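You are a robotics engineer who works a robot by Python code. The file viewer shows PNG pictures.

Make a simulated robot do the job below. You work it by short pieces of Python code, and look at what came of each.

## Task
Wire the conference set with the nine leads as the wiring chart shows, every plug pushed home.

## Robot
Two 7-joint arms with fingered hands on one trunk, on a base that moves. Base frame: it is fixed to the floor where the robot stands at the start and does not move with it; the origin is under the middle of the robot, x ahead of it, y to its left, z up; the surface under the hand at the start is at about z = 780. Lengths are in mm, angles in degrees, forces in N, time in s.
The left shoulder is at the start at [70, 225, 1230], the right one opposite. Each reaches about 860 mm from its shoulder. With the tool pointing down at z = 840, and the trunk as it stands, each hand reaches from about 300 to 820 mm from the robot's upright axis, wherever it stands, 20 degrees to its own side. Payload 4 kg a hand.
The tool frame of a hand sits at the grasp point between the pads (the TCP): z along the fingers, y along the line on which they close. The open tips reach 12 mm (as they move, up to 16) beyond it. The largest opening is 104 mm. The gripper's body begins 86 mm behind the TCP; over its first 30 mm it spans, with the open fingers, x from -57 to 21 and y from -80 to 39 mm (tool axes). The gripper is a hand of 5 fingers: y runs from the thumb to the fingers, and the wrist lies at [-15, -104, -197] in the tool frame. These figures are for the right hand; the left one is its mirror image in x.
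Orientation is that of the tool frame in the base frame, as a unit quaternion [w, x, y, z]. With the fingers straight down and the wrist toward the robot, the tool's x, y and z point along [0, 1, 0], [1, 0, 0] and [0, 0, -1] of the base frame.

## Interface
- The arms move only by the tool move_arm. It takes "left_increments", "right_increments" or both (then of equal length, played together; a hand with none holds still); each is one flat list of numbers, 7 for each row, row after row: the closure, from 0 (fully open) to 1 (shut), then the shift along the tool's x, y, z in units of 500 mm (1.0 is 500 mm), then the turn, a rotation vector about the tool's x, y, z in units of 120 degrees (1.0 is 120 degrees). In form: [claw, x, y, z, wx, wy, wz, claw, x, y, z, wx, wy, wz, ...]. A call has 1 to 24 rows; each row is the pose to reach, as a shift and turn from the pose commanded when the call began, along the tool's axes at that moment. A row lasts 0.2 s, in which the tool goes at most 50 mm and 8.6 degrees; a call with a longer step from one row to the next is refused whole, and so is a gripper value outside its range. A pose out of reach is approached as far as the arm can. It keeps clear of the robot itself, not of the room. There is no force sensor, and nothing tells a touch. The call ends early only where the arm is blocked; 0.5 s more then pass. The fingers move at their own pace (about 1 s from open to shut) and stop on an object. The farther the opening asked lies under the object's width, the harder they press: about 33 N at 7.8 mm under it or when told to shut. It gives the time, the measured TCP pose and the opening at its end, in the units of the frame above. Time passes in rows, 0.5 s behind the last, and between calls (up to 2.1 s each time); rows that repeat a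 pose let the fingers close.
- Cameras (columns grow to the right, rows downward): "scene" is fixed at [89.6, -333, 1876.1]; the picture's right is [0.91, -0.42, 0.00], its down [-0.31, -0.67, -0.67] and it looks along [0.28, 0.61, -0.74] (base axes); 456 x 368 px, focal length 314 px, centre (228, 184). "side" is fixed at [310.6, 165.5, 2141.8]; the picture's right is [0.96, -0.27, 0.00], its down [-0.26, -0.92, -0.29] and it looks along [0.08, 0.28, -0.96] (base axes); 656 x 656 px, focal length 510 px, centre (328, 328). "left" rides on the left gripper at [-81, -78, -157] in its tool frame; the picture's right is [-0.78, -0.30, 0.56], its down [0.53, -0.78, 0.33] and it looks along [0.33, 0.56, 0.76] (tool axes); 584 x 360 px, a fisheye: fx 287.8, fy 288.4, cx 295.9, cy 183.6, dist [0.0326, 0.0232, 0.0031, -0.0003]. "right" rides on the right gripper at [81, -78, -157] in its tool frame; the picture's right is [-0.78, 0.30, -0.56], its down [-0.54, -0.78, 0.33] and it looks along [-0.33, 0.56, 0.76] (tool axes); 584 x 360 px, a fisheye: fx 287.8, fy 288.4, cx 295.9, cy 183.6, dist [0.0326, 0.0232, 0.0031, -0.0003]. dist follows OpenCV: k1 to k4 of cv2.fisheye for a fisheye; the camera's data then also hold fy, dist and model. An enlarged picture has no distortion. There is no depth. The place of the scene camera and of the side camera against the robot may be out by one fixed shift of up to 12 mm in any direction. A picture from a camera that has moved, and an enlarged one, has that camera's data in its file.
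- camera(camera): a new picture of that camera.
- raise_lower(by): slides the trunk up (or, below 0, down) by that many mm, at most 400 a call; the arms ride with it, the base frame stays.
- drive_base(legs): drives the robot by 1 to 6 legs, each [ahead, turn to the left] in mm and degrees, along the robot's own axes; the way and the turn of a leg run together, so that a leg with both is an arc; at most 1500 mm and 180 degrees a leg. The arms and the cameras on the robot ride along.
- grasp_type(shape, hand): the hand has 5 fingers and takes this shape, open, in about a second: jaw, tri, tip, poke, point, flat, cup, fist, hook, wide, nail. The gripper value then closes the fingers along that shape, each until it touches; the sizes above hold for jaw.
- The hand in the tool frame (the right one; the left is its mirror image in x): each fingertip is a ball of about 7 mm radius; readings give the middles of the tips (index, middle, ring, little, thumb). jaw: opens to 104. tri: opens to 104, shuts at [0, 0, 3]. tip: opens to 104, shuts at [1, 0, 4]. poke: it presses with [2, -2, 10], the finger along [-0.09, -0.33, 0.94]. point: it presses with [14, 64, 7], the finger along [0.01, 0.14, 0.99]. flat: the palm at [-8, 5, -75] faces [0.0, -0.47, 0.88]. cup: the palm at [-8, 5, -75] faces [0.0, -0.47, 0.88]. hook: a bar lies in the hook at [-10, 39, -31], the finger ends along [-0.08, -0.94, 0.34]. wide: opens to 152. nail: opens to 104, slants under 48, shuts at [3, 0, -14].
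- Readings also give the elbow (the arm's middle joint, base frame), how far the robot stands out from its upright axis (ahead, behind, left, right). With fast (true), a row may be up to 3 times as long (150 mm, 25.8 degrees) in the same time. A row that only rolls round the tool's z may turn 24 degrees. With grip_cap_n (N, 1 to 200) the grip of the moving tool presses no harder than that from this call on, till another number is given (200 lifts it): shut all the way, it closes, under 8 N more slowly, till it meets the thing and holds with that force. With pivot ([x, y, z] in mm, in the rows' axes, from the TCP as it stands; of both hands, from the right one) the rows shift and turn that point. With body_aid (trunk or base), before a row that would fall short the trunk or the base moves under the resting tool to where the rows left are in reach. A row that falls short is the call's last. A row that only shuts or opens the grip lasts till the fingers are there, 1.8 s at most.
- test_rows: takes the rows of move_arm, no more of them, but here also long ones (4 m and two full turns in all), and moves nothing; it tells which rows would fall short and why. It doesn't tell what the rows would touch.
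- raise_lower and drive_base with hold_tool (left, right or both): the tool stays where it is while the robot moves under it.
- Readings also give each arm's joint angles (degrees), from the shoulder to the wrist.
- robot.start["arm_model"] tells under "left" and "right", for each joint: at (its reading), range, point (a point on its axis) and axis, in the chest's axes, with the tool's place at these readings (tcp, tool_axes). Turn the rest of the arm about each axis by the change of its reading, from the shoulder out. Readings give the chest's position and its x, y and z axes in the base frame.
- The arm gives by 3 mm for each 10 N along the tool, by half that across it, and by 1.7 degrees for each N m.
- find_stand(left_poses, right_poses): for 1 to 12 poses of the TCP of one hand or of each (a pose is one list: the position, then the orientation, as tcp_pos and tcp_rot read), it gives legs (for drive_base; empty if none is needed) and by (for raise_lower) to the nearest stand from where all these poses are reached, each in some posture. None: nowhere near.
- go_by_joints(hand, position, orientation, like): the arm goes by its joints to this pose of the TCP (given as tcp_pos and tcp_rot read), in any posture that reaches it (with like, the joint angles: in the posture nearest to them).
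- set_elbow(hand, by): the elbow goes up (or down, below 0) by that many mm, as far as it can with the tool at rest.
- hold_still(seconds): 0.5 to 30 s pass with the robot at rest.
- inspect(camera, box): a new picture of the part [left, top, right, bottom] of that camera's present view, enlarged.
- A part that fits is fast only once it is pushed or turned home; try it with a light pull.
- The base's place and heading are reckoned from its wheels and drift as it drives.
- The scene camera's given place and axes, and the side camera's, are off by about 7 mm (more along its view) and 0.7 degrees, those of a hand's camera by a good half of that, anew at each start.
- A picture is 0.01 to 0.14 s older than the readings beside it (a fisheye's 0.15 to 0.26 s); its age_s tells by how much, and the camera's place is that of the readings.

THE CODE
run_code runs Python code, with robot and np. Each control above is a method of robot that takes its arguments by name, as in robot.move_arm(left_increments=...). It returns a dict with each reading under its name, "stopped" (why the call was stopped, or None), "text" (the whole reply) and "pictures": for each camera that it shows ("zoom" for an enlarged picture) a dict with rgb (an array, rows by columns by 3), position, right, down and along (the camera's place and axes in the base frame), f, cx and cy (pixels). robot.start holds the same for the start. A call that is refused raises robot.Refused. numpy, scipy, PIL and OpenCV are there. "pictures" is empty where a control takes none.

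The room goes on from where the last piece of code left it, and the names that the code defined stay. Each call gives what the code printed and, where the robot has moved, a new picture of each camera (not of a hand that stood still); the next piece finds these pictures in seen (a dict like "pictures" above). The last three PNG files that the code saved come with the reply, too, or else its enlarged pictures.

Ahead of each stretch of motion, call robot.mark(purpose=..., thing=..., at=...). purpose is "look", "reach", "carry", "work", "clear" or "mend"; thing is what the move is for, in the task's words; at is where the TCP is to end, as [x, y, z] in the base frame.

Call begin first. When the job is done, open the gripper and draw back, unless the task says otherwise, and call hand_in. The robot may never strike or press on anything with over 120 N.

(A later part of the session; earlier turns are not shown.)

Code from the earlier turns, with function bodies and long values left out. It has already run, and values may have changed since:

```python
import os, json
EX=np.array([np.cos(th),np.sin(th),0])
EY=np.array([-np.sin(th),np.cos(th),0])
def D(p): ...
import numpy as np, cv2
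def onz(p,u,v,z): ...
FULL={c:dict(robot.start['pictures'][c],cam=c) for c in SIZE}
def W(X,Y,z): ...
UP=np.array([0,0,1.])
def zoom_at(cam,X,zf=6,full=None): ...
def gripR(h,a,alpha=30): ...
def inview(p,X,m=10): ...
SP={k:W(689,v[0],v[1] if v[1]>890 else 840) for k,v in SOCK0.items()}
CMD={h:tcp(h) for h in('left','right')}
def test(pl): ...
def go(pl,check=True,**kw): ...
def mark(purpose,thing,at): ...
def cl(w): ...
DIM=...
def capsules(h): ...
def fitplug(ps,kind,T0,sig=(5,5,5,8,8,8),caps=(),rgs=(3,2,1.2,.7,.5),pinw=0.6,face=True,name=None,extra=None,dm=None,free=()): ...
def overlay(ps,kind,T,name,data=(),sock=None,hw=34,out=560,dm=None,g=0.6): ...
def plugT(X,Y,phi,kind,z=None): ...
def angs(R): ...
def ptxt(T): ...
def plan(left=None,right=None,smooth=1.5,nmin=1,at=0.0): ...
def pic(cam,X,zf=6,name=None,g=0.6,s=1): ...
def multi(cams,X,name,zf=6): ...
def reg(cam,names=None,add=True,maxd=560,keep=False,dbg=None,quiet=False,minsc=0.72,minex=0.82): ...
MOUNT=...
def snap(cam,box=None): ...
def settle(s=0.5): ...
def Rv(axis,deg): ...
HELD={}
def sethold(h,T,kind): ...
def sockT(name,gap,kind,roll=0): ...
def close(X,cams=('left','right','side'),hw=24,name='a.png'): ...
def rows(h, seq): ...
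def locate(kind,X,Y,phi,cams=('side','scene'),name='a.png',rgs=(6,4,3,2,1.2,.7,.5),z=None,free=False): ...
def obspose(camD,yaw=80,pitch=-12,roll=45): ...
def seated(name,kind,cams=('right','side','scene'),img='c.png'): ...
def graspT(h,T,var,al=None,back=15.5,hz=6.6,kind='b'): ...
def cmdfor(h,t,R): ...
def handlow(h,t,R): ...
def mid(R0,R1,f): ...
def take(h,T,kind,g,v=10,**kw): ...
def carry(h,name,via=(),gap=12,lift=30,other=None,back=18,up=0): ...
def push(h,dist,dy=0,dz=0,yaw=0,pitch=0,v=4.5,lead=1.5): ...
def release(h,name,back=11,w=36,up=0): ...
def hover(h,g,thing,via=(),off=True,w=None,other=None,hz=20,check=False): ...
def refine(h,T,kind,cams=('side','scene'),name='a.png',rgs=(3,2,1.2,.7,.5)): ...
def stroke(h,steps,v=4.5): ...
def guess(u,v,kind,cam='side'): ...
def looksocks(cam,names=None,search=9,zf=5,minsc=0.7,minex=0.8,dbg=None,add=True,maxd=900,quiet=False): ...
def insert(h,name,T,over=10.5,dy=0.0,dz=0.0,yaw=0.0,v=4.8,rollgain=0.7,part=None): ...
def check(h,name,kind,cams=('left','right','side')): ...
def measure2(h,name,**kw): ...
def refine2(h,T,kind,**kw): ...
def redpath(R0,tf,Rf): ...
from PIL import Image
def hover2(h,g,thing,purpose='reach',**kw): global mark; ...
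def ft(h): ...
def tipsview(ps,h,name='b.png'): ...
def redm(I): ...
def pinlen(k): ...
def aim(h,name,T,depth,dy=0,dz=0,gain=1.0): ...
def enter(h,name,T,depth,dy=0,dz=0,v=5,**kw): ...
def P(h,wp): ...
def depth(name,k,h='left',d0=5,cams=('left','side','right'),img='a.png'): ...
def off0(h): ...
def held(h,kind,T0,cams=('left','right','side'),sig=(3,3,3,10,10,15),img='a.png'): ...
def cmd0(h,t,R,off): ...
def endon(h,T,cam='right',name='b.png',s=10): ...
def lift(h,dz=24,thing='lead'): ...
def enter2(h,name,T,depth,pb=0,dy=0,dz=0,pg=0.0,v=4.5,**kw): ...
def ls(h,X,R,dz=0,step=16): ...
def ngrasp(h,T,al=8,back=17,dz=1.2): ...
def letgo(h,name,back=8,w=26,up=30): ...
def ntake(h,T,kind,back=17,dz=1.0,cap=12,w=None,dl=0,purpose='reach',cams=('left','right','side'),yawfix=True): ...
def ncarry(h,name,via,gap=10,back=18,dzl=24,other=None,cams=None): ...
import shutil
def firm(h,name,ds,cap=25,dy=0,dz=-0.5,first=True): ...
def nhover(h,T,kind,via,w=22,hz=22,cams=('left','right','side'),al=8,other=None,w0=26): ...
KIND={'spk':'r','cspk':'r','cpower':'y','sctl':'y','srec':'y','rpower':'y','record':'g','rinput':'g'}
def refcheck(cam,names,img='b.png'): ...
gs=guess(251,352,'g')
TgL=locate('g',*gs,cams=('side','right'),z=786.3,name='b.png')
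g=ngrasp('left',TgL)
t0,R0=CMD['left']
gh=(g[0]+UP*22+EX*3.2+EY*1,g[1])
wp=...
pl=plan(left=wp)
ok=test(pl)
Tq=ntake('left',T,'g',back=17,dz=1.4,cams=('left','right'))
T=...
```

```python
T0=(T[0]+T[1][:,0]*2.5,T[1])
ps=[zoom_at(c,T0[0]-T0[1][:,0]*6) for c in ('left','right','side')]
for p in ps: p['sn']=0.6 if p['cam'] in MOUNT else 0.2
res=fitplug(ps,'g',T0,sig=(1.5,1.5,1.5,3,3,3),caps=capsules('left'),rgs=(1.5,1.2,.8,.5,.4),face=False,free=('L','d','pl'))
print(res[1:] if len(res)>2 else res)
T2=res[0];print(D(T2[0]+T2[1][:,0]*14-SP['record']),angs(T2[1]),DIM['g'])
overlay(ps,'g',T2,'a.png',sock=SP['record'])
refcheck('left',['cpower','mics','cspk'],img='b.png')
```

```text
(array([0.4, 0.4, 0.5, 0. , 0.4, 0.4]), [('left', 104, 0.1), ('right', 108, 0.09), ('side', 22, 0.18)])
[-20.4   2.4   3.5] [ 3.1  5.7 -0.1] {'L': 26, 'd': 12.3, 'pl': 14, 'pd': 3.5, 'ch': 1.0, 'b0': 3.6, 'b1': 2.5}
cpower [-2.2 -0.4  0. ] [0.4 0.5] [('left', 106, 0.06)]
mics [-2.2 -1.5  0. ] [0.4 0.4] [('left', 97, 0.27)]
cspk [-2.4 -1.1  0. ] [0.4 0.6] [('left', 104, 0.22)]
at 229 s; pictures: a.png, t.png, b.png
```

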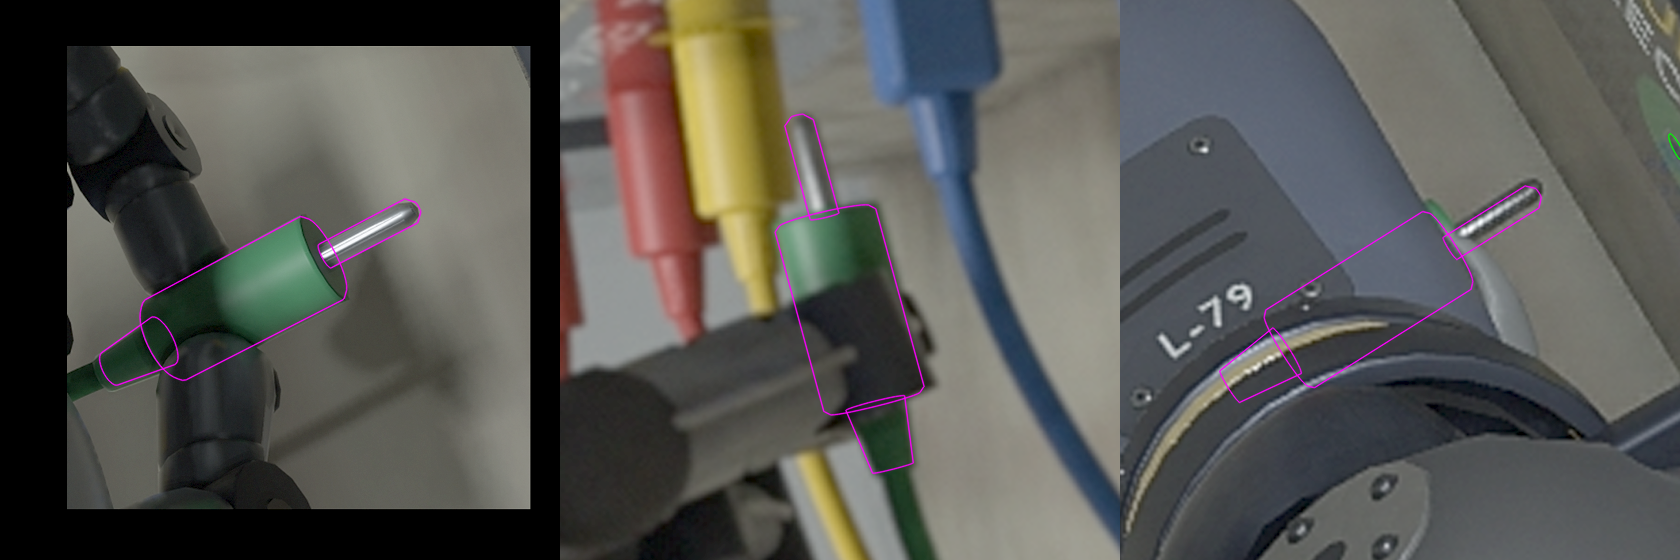

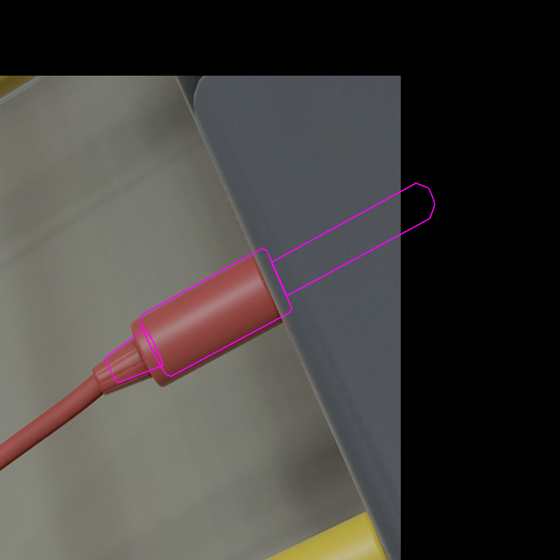

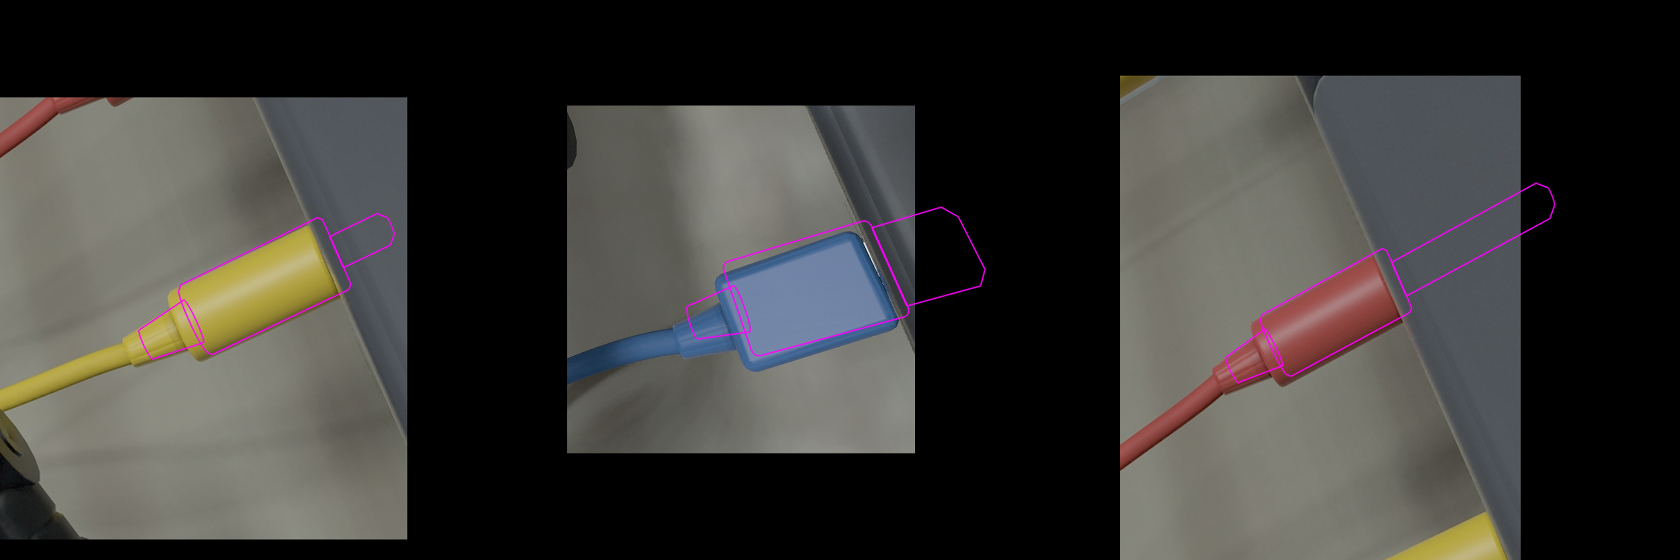

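```python
def refshift(cam,names):
    ds=[]
    for nm in names:
        k=KIND.get(nm,'b');T0=(SP[nm],np.array([EX,EY,UP]).T);c0=T0[0]-EX*24
        if not inview(FULL[cam],c0,4): continue
        p=zoom_at(cam,c0);p['sn']=0.05
        Tq,sd,info=fitplug([p],k,T0,sig=(3,3,0.01,0.01,0.01,0.01),face=False,caps=capsules('left')+capsules('right'),rgs=(3.5,2.5,1.5,1,.6))
        if info and info[0][1]>20: ds.append(T0[0]-Tq[0]);print('  ref',nm,np.round(D(Tq[0]-T0[0]),2),info)
    return np.mean(ds,0) if ds else np.zeros(3)
def fine(h,name,T,refs,cams=('left','right','side'),img='a.png',rgs=(2,1.5,1.2,.8,.5,.4)):
    k=HELD[h][2];sh=refshift(h,refs)
    ps=[zoom_at(c,T[0]-T[1][:,0]*6) for c in cams]
    for p in ps:
        p['sn']=0.35 if p['cam'] in MOUNT else 0.2
        if p['cam']==h: p['position']=list(np.array(p['position'])+sh)
    T2,sd,info=fitplug(ps,k,T,sig=(2,2,2,3,3,3),caps=capsules(h),rgs=rgs)
    print('tip off',np.round(D(T2[0]+T2[1][:,0]*pinlen(k)-SP[name]),2),np.round(angs(T2[1]),1),sd,info)
    overlay(ps,k,T2,img,sock=SP[name]);return T2
T3=fine('left','record',T2,['cpower','mics'])
```

```text
ref cpower [-2.3 -0.3  0. ] [('left', 106, 0.07)]
  ref mics [-2.3 -1.6  0. ] [('left', 98, 0.26)]
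tip off [-19.8   3.    3.7] [ 2.8  6.3 -0.1] [0.3 0.3 0.4 0.  0.4 0.5] [('left', 94, 0.1), ('right', 107, 0.1), ('side', 25, 0.07)]
at 229 s; pictures: a.png
```

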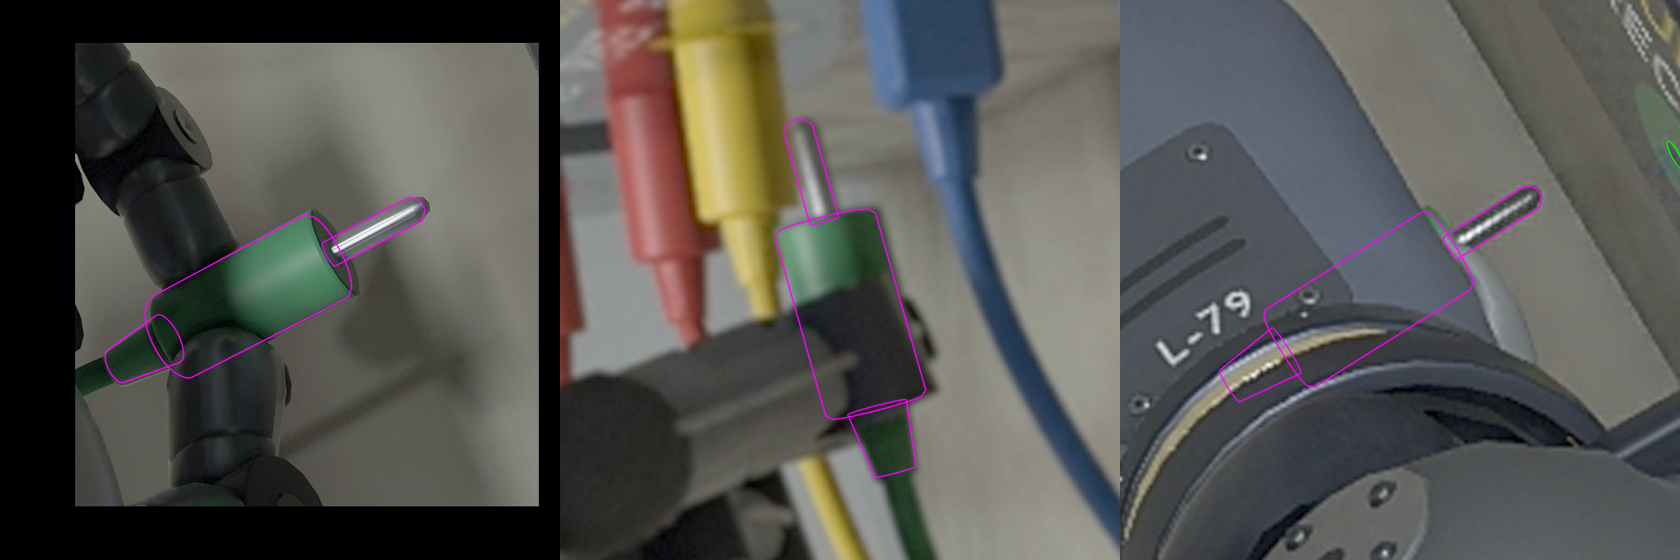

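```python
sethold('left',(T3[0]-W(1.6,0.6,0)+W(0,0,0),T3[1]),'g')
tg=aim('left','record',T3,-4.5,dy=0.3)
mark('carry','green lead',tg[0])
go(plan(left=[(*tg,None,5)],smooth=1));settle()
for c in ('left','right','side'): FULL[c]=snap(c)
reg('right')
T0=sockT('record',4.5,'g',0)
T4=fine('left','record',T0,['cpower','mics'],cams=('right','side','left'))
```

```text
left tcp [638.5 445.4 839.3] off cmd [-3.14, -1.24, -0.06] 0.14 deg w 6.7 q [9, 16, 26, 88, -24, -89, 75] elb [312 260 984] chest z 1290.3 t 230.6
reg right ['m3out', 'm4in', 'm4out'] [0.14, -0.69, 0.89, -0.01, 0.12, -0.03] rms 1.1
tip off [-2.9 -0.1 -1.1] [-0.2 -0.9 -0. ] [0.5 1.9 0.5 0.  0.6 2.5] [('right', 111, 0.09)]
at 231 s; pictures: scene, left, side, a.png
```

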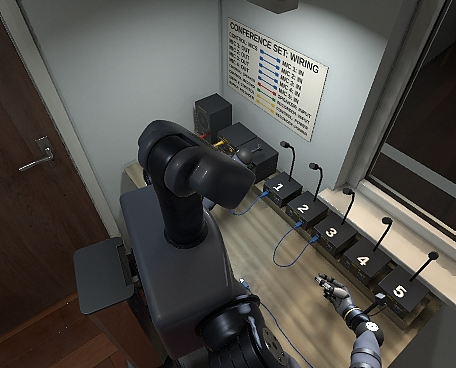

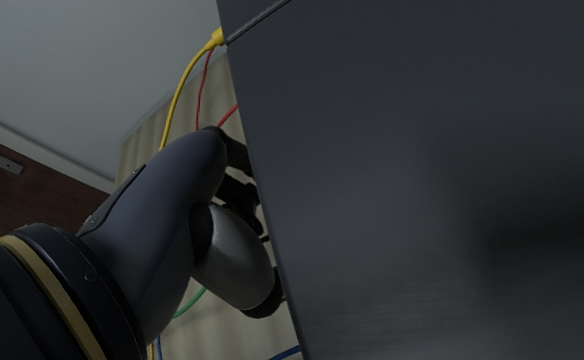

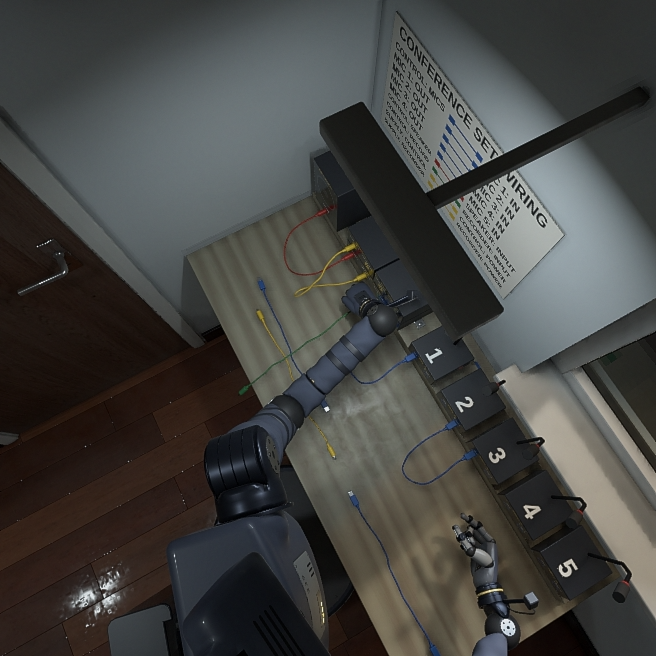

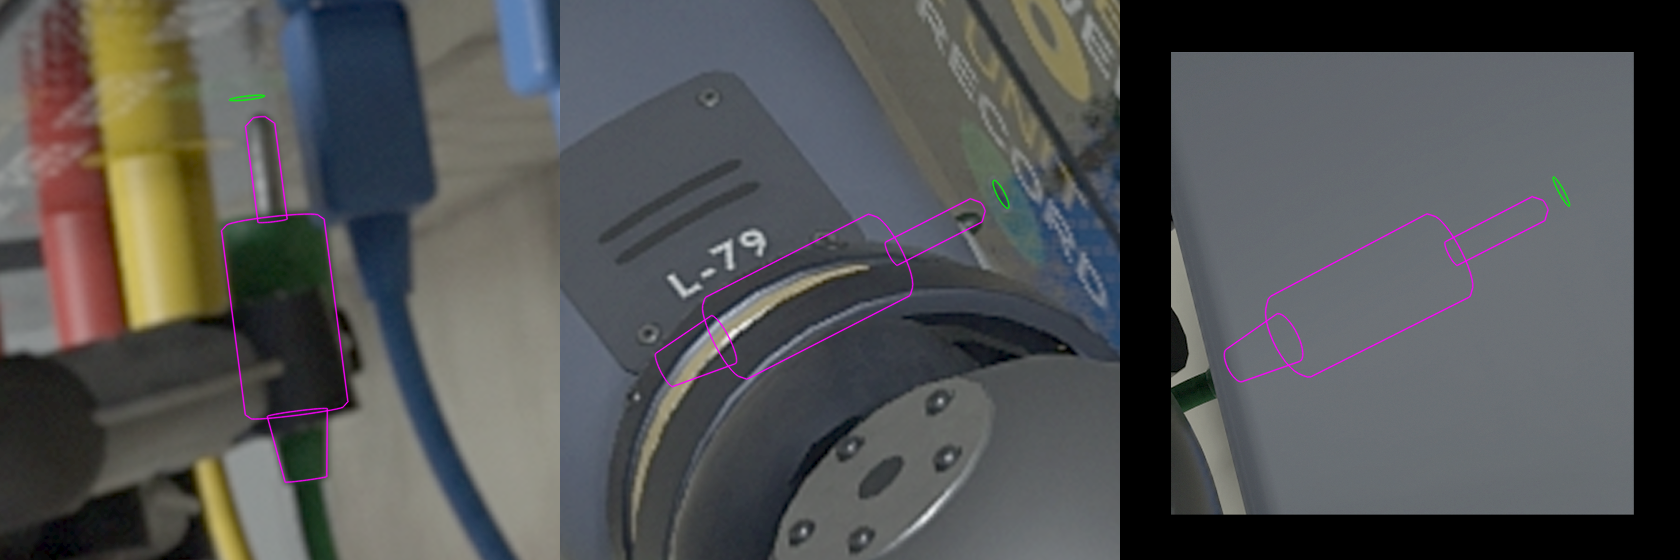

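```python
def refXZ(cam,names,img='b.png'):
    ds=[];ims=[]
    for nm in names:
        k=KIND.get(nm,'b');T0=(SP[nm],np.array([EX,EY,UP]).T);c0=T0[0]-EX*20
        p=zoom_at(cam,c0);p['sn']=0.05
        Tq,sd,info=fitplug([p],k,T0,sig=(3,0.01,3,0.01,0.01,0.01),caps=capsules('left')+capsules('right'),rgs=(3,2,1.2,.7,.5))
        print('  ref',nm,np.round(D(Tq[0]-T0[0]),2),info)
        if info and info[0][1]>20: ds.append(T0[0]-Tq[0])
        overlay([p],k,Tq,'t.png');ims.append(np.asarray(Image.open('t.png').convert('RGB'))[:560,:560])
    Image.fromarray(np.hstack(ims)).save(img);os.remove('t.png')
    return np.mean(ds,0)
import os
print(D(refXZ('right',['cpower','mics','m1in'])))
```

```text
ref cpower [-0.  -0.   1.6] [('right', 45, 0.15)]
  ref mics [1.5 0.  0.1] [('right', 77, 0.06)]
  ref m1in [ 0.9 -0.   1.1] [('right', 79, 0.15)]
[-0.8  0.  -0.9]
at 231 s; pictures: b.png
```

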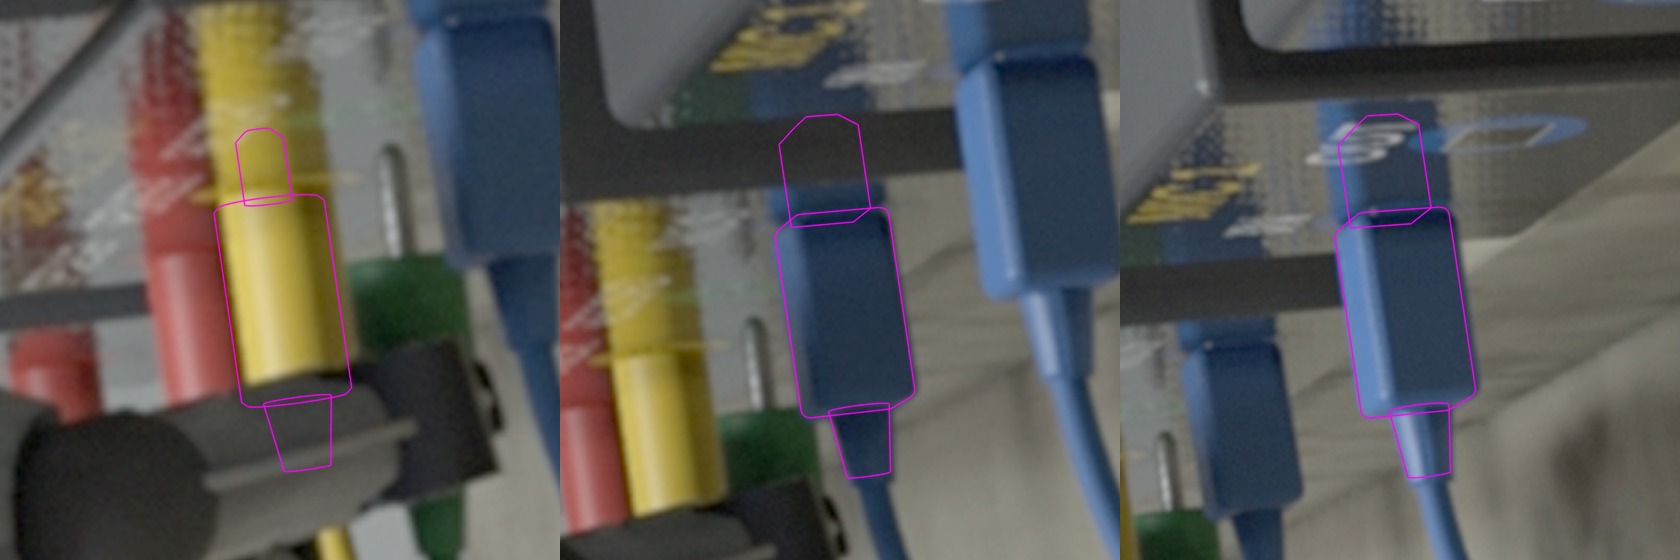

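```python
t0,R0=CMD['left'];o=EY*1.15+UP*1.35
mark('work','green lead',t0+EX*10.5+o)
go(P('left',[(t0+EX*d+o*f,R0,1.0) for d,f in ((0.7,1),(2,1),(4.5,1),(7.5,1),(10.5,1))]));settle();print(ft('left'))
for c in ('left','right','side'): FULL[c]=snap(c)
T4=fine('left','record',sockT('record',-5,'g',0),[],cams=('right','side'),rgs=(5,3,2,1.2,.7,.5))
```

```text
left tcp [647.2 447.8 841.1] off cmd [-4.99, 0.06, 0.39] 0.19 deg w 6.7 q [11, 17, 26, 86, -25, -89, 76] elb [321 266 982] chest z 1289.4 t 232.4
(array([ -4.9,   9.7, -14. ]), array([ -2.9, -13.5, -14.2]), 23.3, 6.7)
tip off [3.5 0.5 0.8] [-1.3 -1.3 -0. ] [0.5 1.9 0.5 0.  0.6 2.6] [('right', 91, 0.13)]
at 233 s; pictures: scene, left, side, a.png
```

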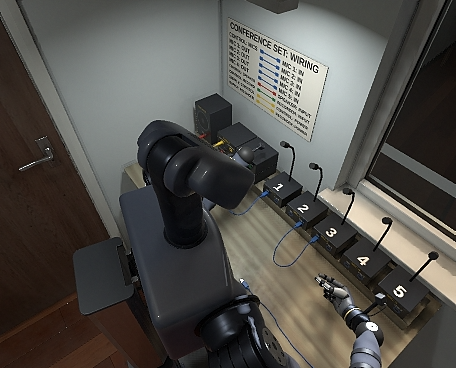

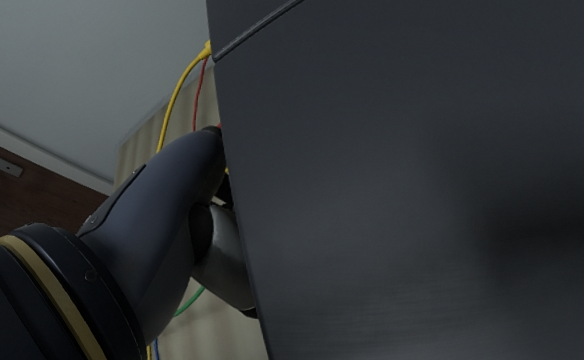

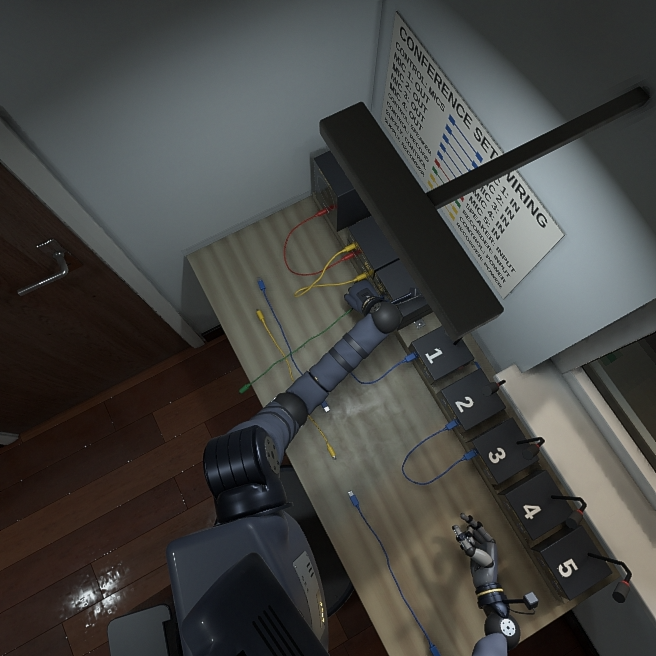

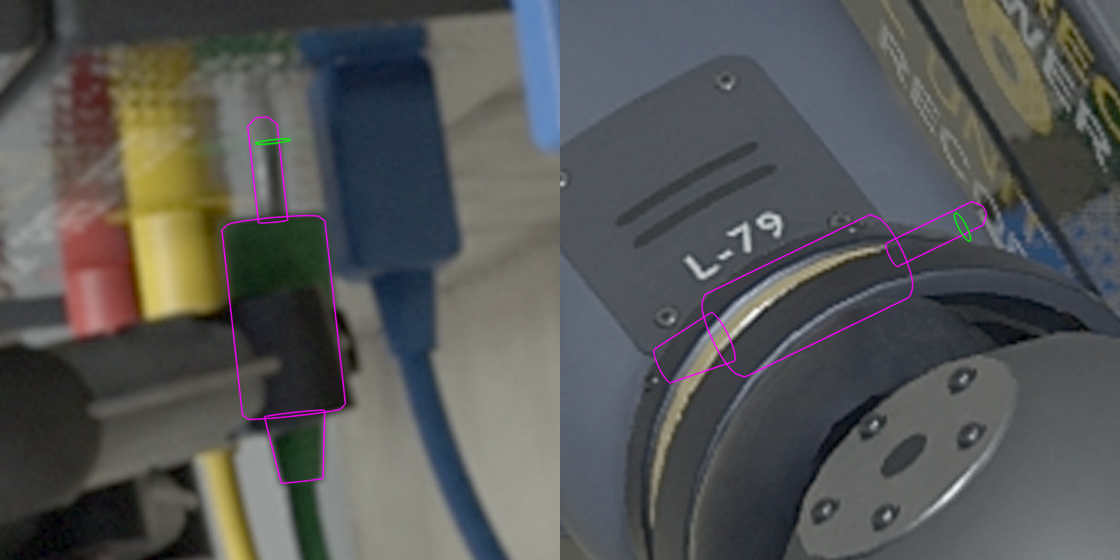

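```python
firm('left','record',(2.5,5.5,8),dz=-0.2,dy=-0.3);settle()
for c in ('left','right'): FULL[c]=snap(c)
T4=fine('left','record',sockT('record',-8,'g',0),[],cams=('right',),rgs=(5,3,2,1.2,.7,.5))
```

```text
left tcp [652.3 446.9 841.5] off cmd [-7.87, -0.59, 0.99] 0.19 deg w 6.3 q [12, 17, 26, 85, -25, -89, 76] elb [327 263 990] chest z 1289.7 t 234.2
(array([ -3.7,   8.7, -14.5]), array([ -1.5, -12.2, -15.2]), 21.0, 6.3)
tip off [10.2  0.1  0.5] [-0.1 -1.  -0. ] [1.4 2.  0.5 0.  0.8 3. ] [('right', 41, 0.14)]
at 235 s; pictures: scene, left, side, a.png
```

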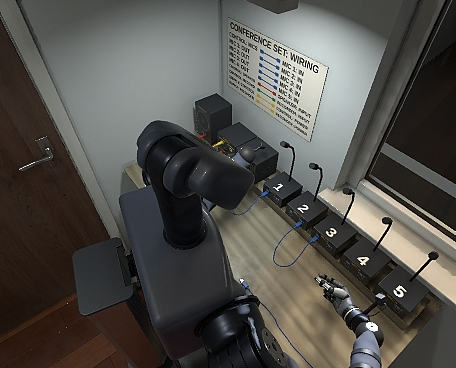

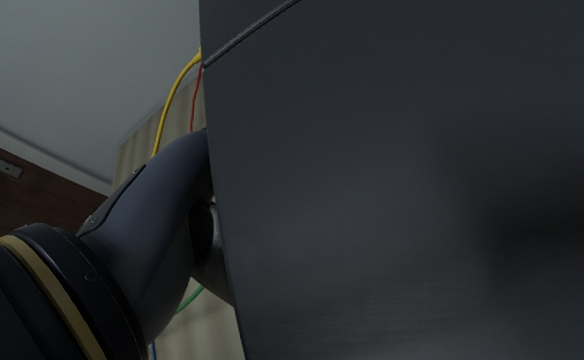

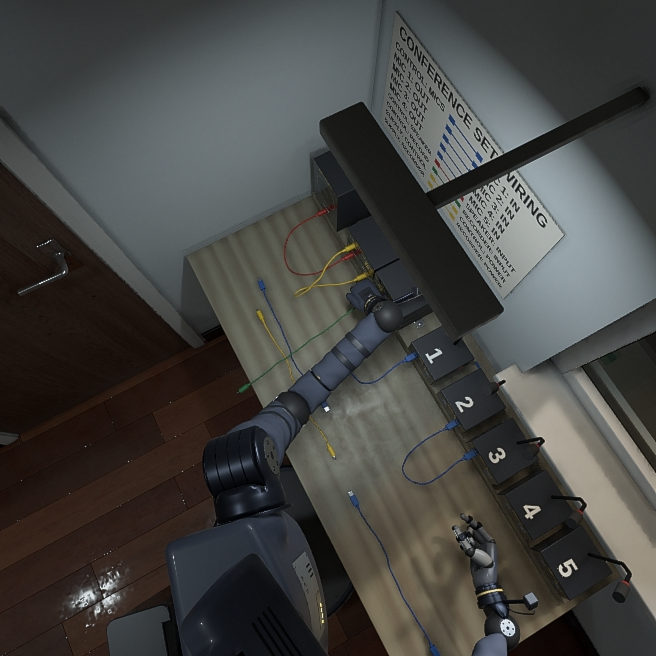

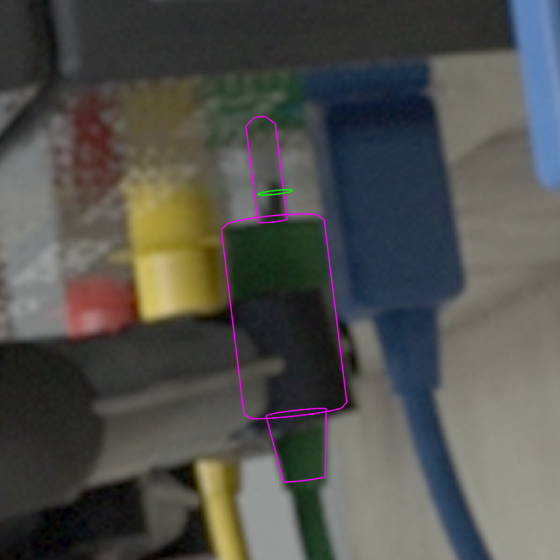

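```python
firm('left','record',(3,6,8.5),dz=0,first=False);settle()
for c in ('left','right','side','scene'): FULL[c]=snap(c)
T4=fine('left','record',sockT('record',-14,'g',0),[],cams=('right',),rgs=(3,2,1.2,.7,.5))
Xg=onz(FULL['side'],(244,389),780) if False else None
c0=W(250,420,778)
multi(('side','right'),c0,'b.png',zf=5)
```

```text
left tcp [656.2 446.1 841.7] off cmd [-12.45, -1.37, 1.19] 0.39 deg w 6.2 q [13, 17, 25, 83, -25, -89, 76] elb [333 262 990] chest z 1290.0 t 235.6
(array([ -3.7,   8.7, -14.5]), array([ -1.5, -11.9, -16.2]), 20.8, 6.2)
tip off [14.8  0.3  1.4] [-0.1 -0.6 -0. ] [1.3 2.  0.6 0.  0.9 3. ] [('right', 26, 0.13)]
at 236 s; pictures: scene, left, side, a.png, b.png
```

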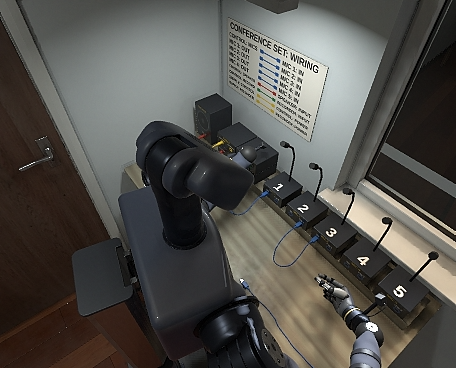

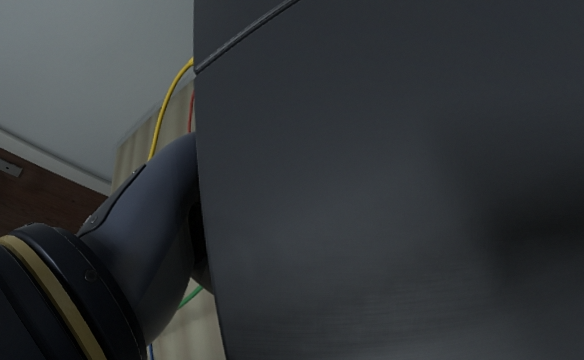

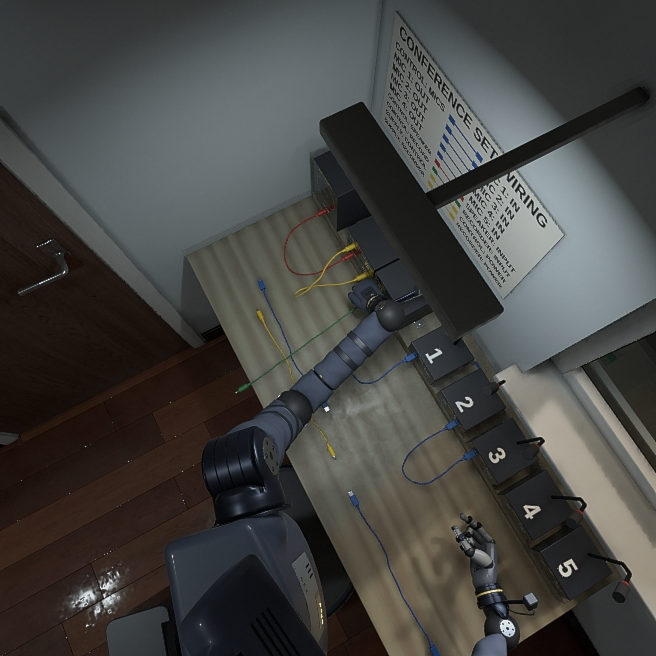

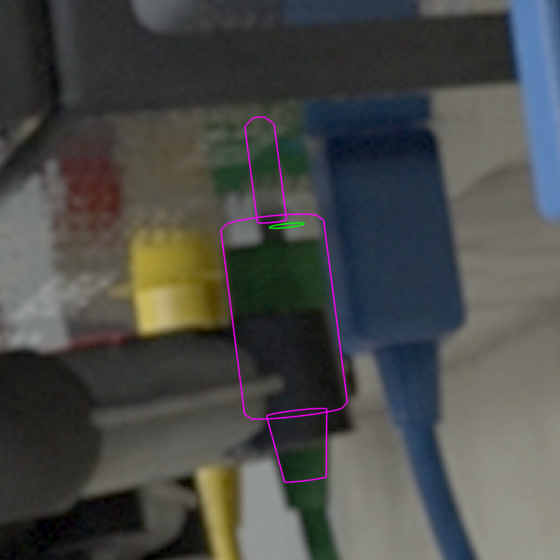

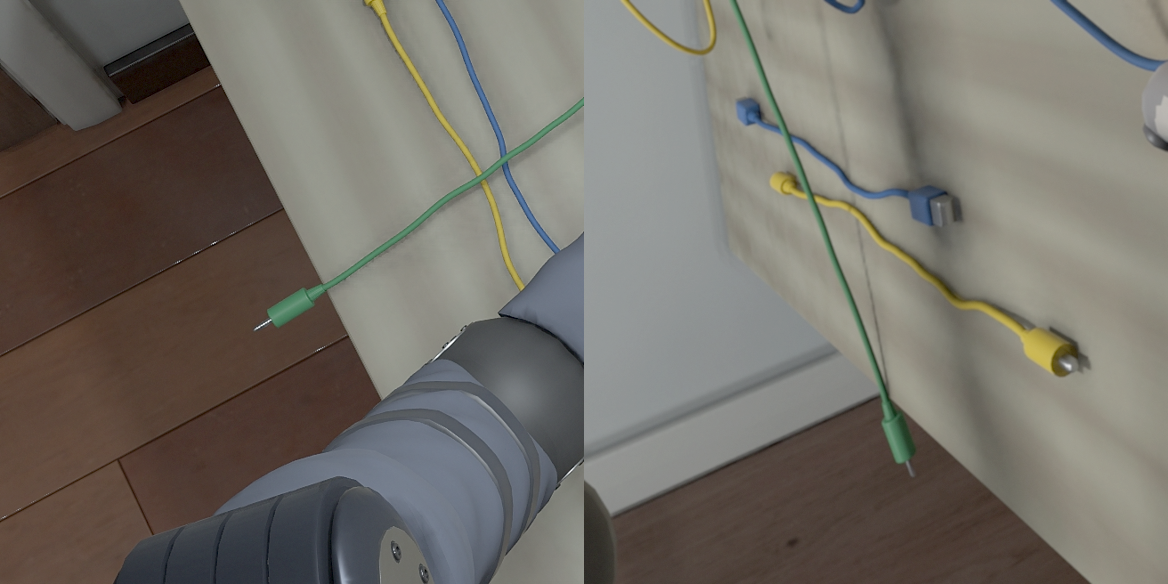

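```python
T0=plugT(243,420,-172,'g',779)
ps=[zoom_at(c,T0[0]-T0[1][:,0]*18) for c in ('side','right')]
for p in ps: p['sn']=0.3
TgR,sd,info=fitplug(ps,'g',T0,sig=(8,8,8,20,20,20),face=False,rgs=(10,7,5,3,2,1.2,.7,.5))
print(ptxt(TgR),info)
overlay(ps,'g',TgR,'a.png',hw=45)
pic('right',SP['record']-EX*30+UP*60,zf=5,name='b.png')
```

```text
shoulder [233.53, 412.16, 776.7] yaw/pitch/roll [-178.8, -11.0, -0.6] [('side', 153, 0.16), ('right', 152, 0.15)]
at 236 s; pictures: a.png, b.png
```

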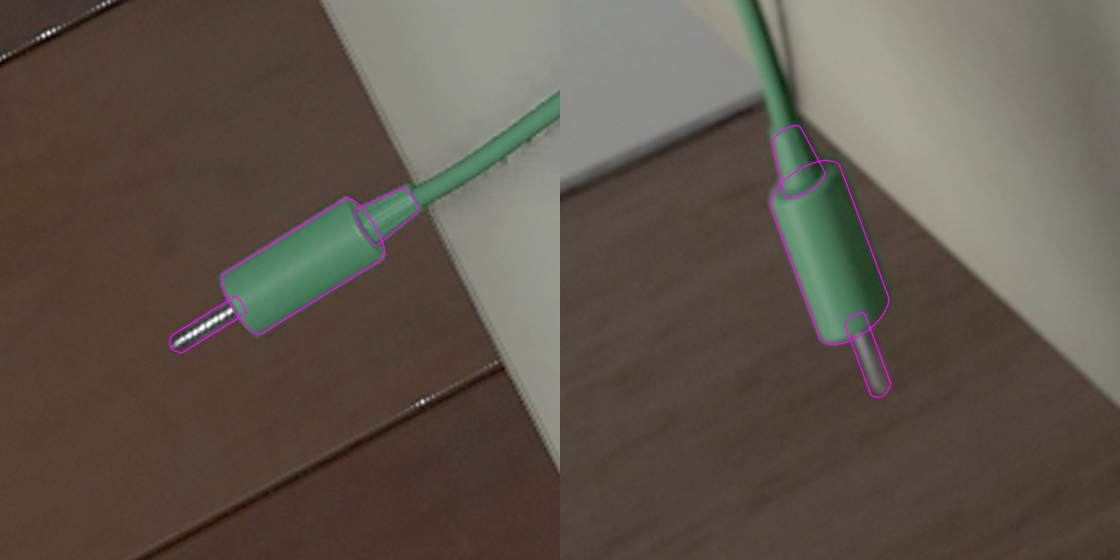

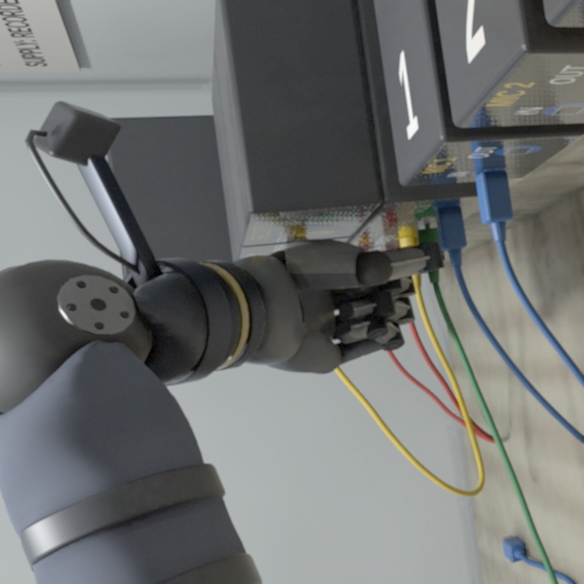

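```python
def ngrasp3(h,T,al=8,back=17,dz=0.0):
    a=T[1][:,0];R=gripR(h,a,al);mloc=np.array([-2.5 if h=='left' else 2.5,-0.3,-14.0])
    return T[0]-a*back+UP*dz-R@mloc,R
g=ngrasp3('left',TgR,al=10,back=15.5)
print(D(g[0]),handlow('left',*g))
ls('left',*g)
t0,R0=CMD['left']
def yawpath(R0,R1,f,sign):
    """turn from R0 to R1 about the vertical in the given sense, the rest blended"""
    y0,y1=D(R0[:,1]),D(R1[:,1]);d=np.degrees(np.arctan2(y1[1],y1[0])-np.arctan2(y0[1],y0[0]))
    d=d%360 if sign>0 else d%360-360
    return Rv(UP,d*f)@mid(R0,Rv(UP,-d)@R1,f)
gh=(g[0]+UP*25+EX*3.2+EY*1,g[1])
wp=[(t0-EX*14+UP*30,R0,cl(26),18),(W(540,440,895),yawpath(R0,gh[1],.22,-1),cl(26)),(W(420,425,890),yawpath(R0,gh[1],.5,-1),cl(26)),(W(310,415,870),yawpath(R0,gh[1],.78,-1),cl(26)),(gh[0]+UP*25+EX*12,yawpath(R0,gh[1],.95,-1),cl(22)),(*gh,cl(22),14),(gh[0]-UP*25,gh[1])]
pl=plan(left=wp);ok=test(pl);print(len(pl['left'][0]),ok)
```

```text
[251.5 412.3 765.7] {'cam': [160, 494, 934], 'wrist': [260, 516, 962], 'idxPIP': [246, 375, 796], 'littleDIP': [292, 413, 806]}
   L 472
   52.0 [ -35    8   61   92 -118  108   46] elbow [  62  284 1020]
   68.0 [ -44   15   51   92 -106   97   50] elbow [  36  324 1058]
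   84.0 [-53  22  43  92 -95  85  53] elbow [  26  366 1100]
   100.0 [-61  31  35  92 -85  73  53] elbow [  33  407 1144]
   52.0 [ -35    8   61   92   61 -108 -133] elbow [  62  284 1020]
   68.0 [ -44   15   51   92   73  -97 -129] elbow [  36  324 1058]
   84.0 [ -53   22   43   92   84  -85 -126] elbow [  26  366 1100]
   100.0 [ -61   31   35   92   94  -73 -126] elbow [  33  407 1144]
["left hand would fall short: row 23, 24 (row 23: the arm would meet the robot's body; short by 14.0 mm and 235.0 degrees; another posture of the arm reaches the last pose; with body_aid the robot looks for a place from which the rows are in reach)"]
29 False
at 236 s; pictures: scene, side
```

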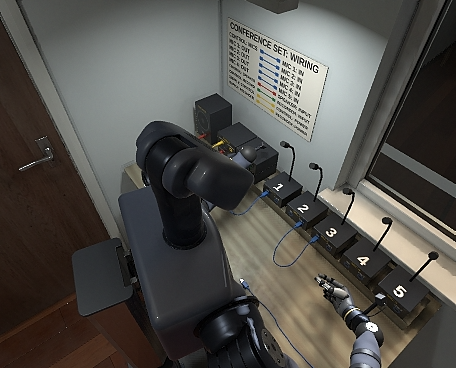

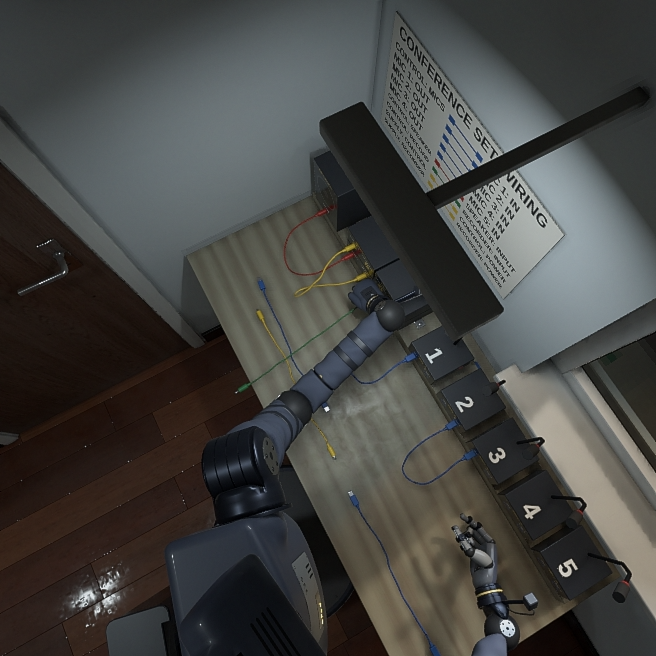

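```python
def ngrasp3(h,T,al=8,back=17,roll=0.0):
    a=T[1][:,0];R=Rv(a,roll)@gripR(h,a,al);mloc=np.array([-2.5 if h=='left' else 2.5,-0.3,-14.0])
    return T[0]-a*back-R@mloc,R
for roll,al in ((-15,8),(-22,6),(-22,12)):
    g=ngrasp3('left',TgR,al=al,back=15.5,roll=roll)
    print(roll,al,D(g[0]),handlow('left',*g))
    gh=(g[0]-g[1][:,2]*25+EX*3.2+EY*1,g[1])
    wp=[(t0-EX*14+UP*30,R0,cl(26),18),(W(540,440,895),yawpath(R0,gh[1],.22,-1),cl(26)),(W(420,425,890),yawpath(R0,gh[1],.5,-1),cl(26)),(W(310,410,870),yawpath(R0,gh[1],.78,-1),cl(26)),(gh[0]+UP*25+EX*12,yawpath(R0,gh[1],.95,-1),cl(22)),(*gh,cl(22),14),(gh[0]+g[1][:,2]*25,gh[1])]
    pl=plan(left=wp);ok=test(pl);print(len(pl['left'][0]),ok)
```

```text
-15 8 [251.8 415.9 766.2] {'cam': [153, 448, 946], 'wrist': [251, 466, 983], 'idxPIP': [248, 371, 786], 'littleDIP': [292, 408, 807]}
29 True
-22 6 [252.2 417.6 766.8] {'cam': [148, 426, 946], 'wrist': [244, 441, 988], 'idxPIP': [248, 371, 781], 'littleDIP': [291, 405, 807]}
29 True
-22 12 [250.7 417.6 766.5] {'cam': [164, 424, 955], 'wrist': [263, 443, 987], 'idxPIP': [250, 371, 781], 'littleDIP': [294, 407, 803]}
29 True
at 236 s; pictures: scene, side
```

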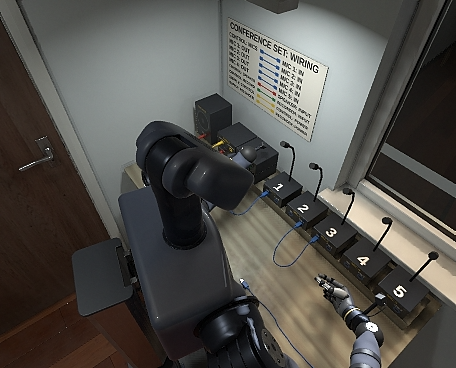

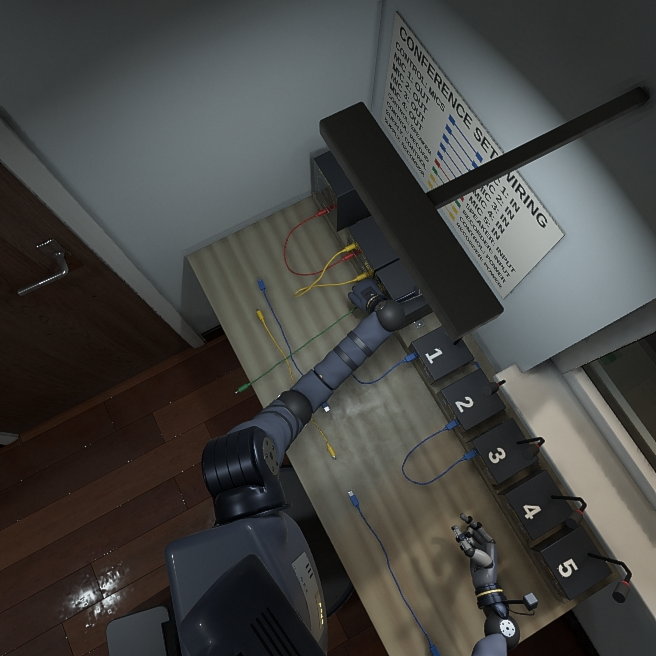

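```python
letgo('left','record',back=9)
g=ngrasp3('left',TgR,al=8,back=15.5,roll=-15)
t0,R0=CMD['left'];gh=cmdfor('left',g[0]-g[1][:,2]*25,g[1])
wp=[(W(540,440,895),yawpath(R0,gh[1],.22,-1),cl(26)),(W(420,425,890),yawpath(R0,gh[1],.5,-1),cl(26)),(W(310,410,870),yawpath(R0,gh[1],.78,-1),cl(26)),(gh[0]+UP*25+EX*12,yawpath(R0,gh[1],.95,-1),cl(24)),(*gh,cl(24),14)]
mark('reach','green lead',gh[0])
go(plan(left=wp));settle()
T=held('left','g',TgR,sig=(5,5,5,10,10,10))
Tp=depth('record','g',d0=3,cams=('side','right'),img='b.png')
```

```text
left tcp [650.  446.8 871.8] off cmd [-3.65, -0.69, 1.29] 0.21 deg w 26.8 q [12, 17, 26, 90, -25, -93, 73] elb [327 267 990] chest z 1289.9 t 237.8
left tcp [252.3 408.1 790.1] off cmd [-3.2, -1.94, 1.25] 0.10 deg w 23.0 q [-56, 12, 47, 110, 68, -82, -118] elb [  -7  319 1103] chest z 1289.9 t 244.1
shoulder [233.79, 411.45, 776.82] yaw/pitch/roll [-177.6, -9.2, -0.4] [0.4 0.5 0.5 0.  0.3 0.3] [('left', 122, 0.13), ('right', 135, 0.06)]
tips in plug [[-19.7, 25.7, 18.8], [-21.1, -11.6, 29.2]]
shoulder off [-2.4 -0.1  0.8] [-0.9  2.7  0. ] sd 0.29285872232412713 [('side', 86, 0.06), ('right', 89, 0.01)]
tips [array([-426.2,  -65.3,  -35.3]), array([-428.1,  -28.2,  -24.5])]
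at 245 s; pictures: scene, left, side, a.png, b.png
```

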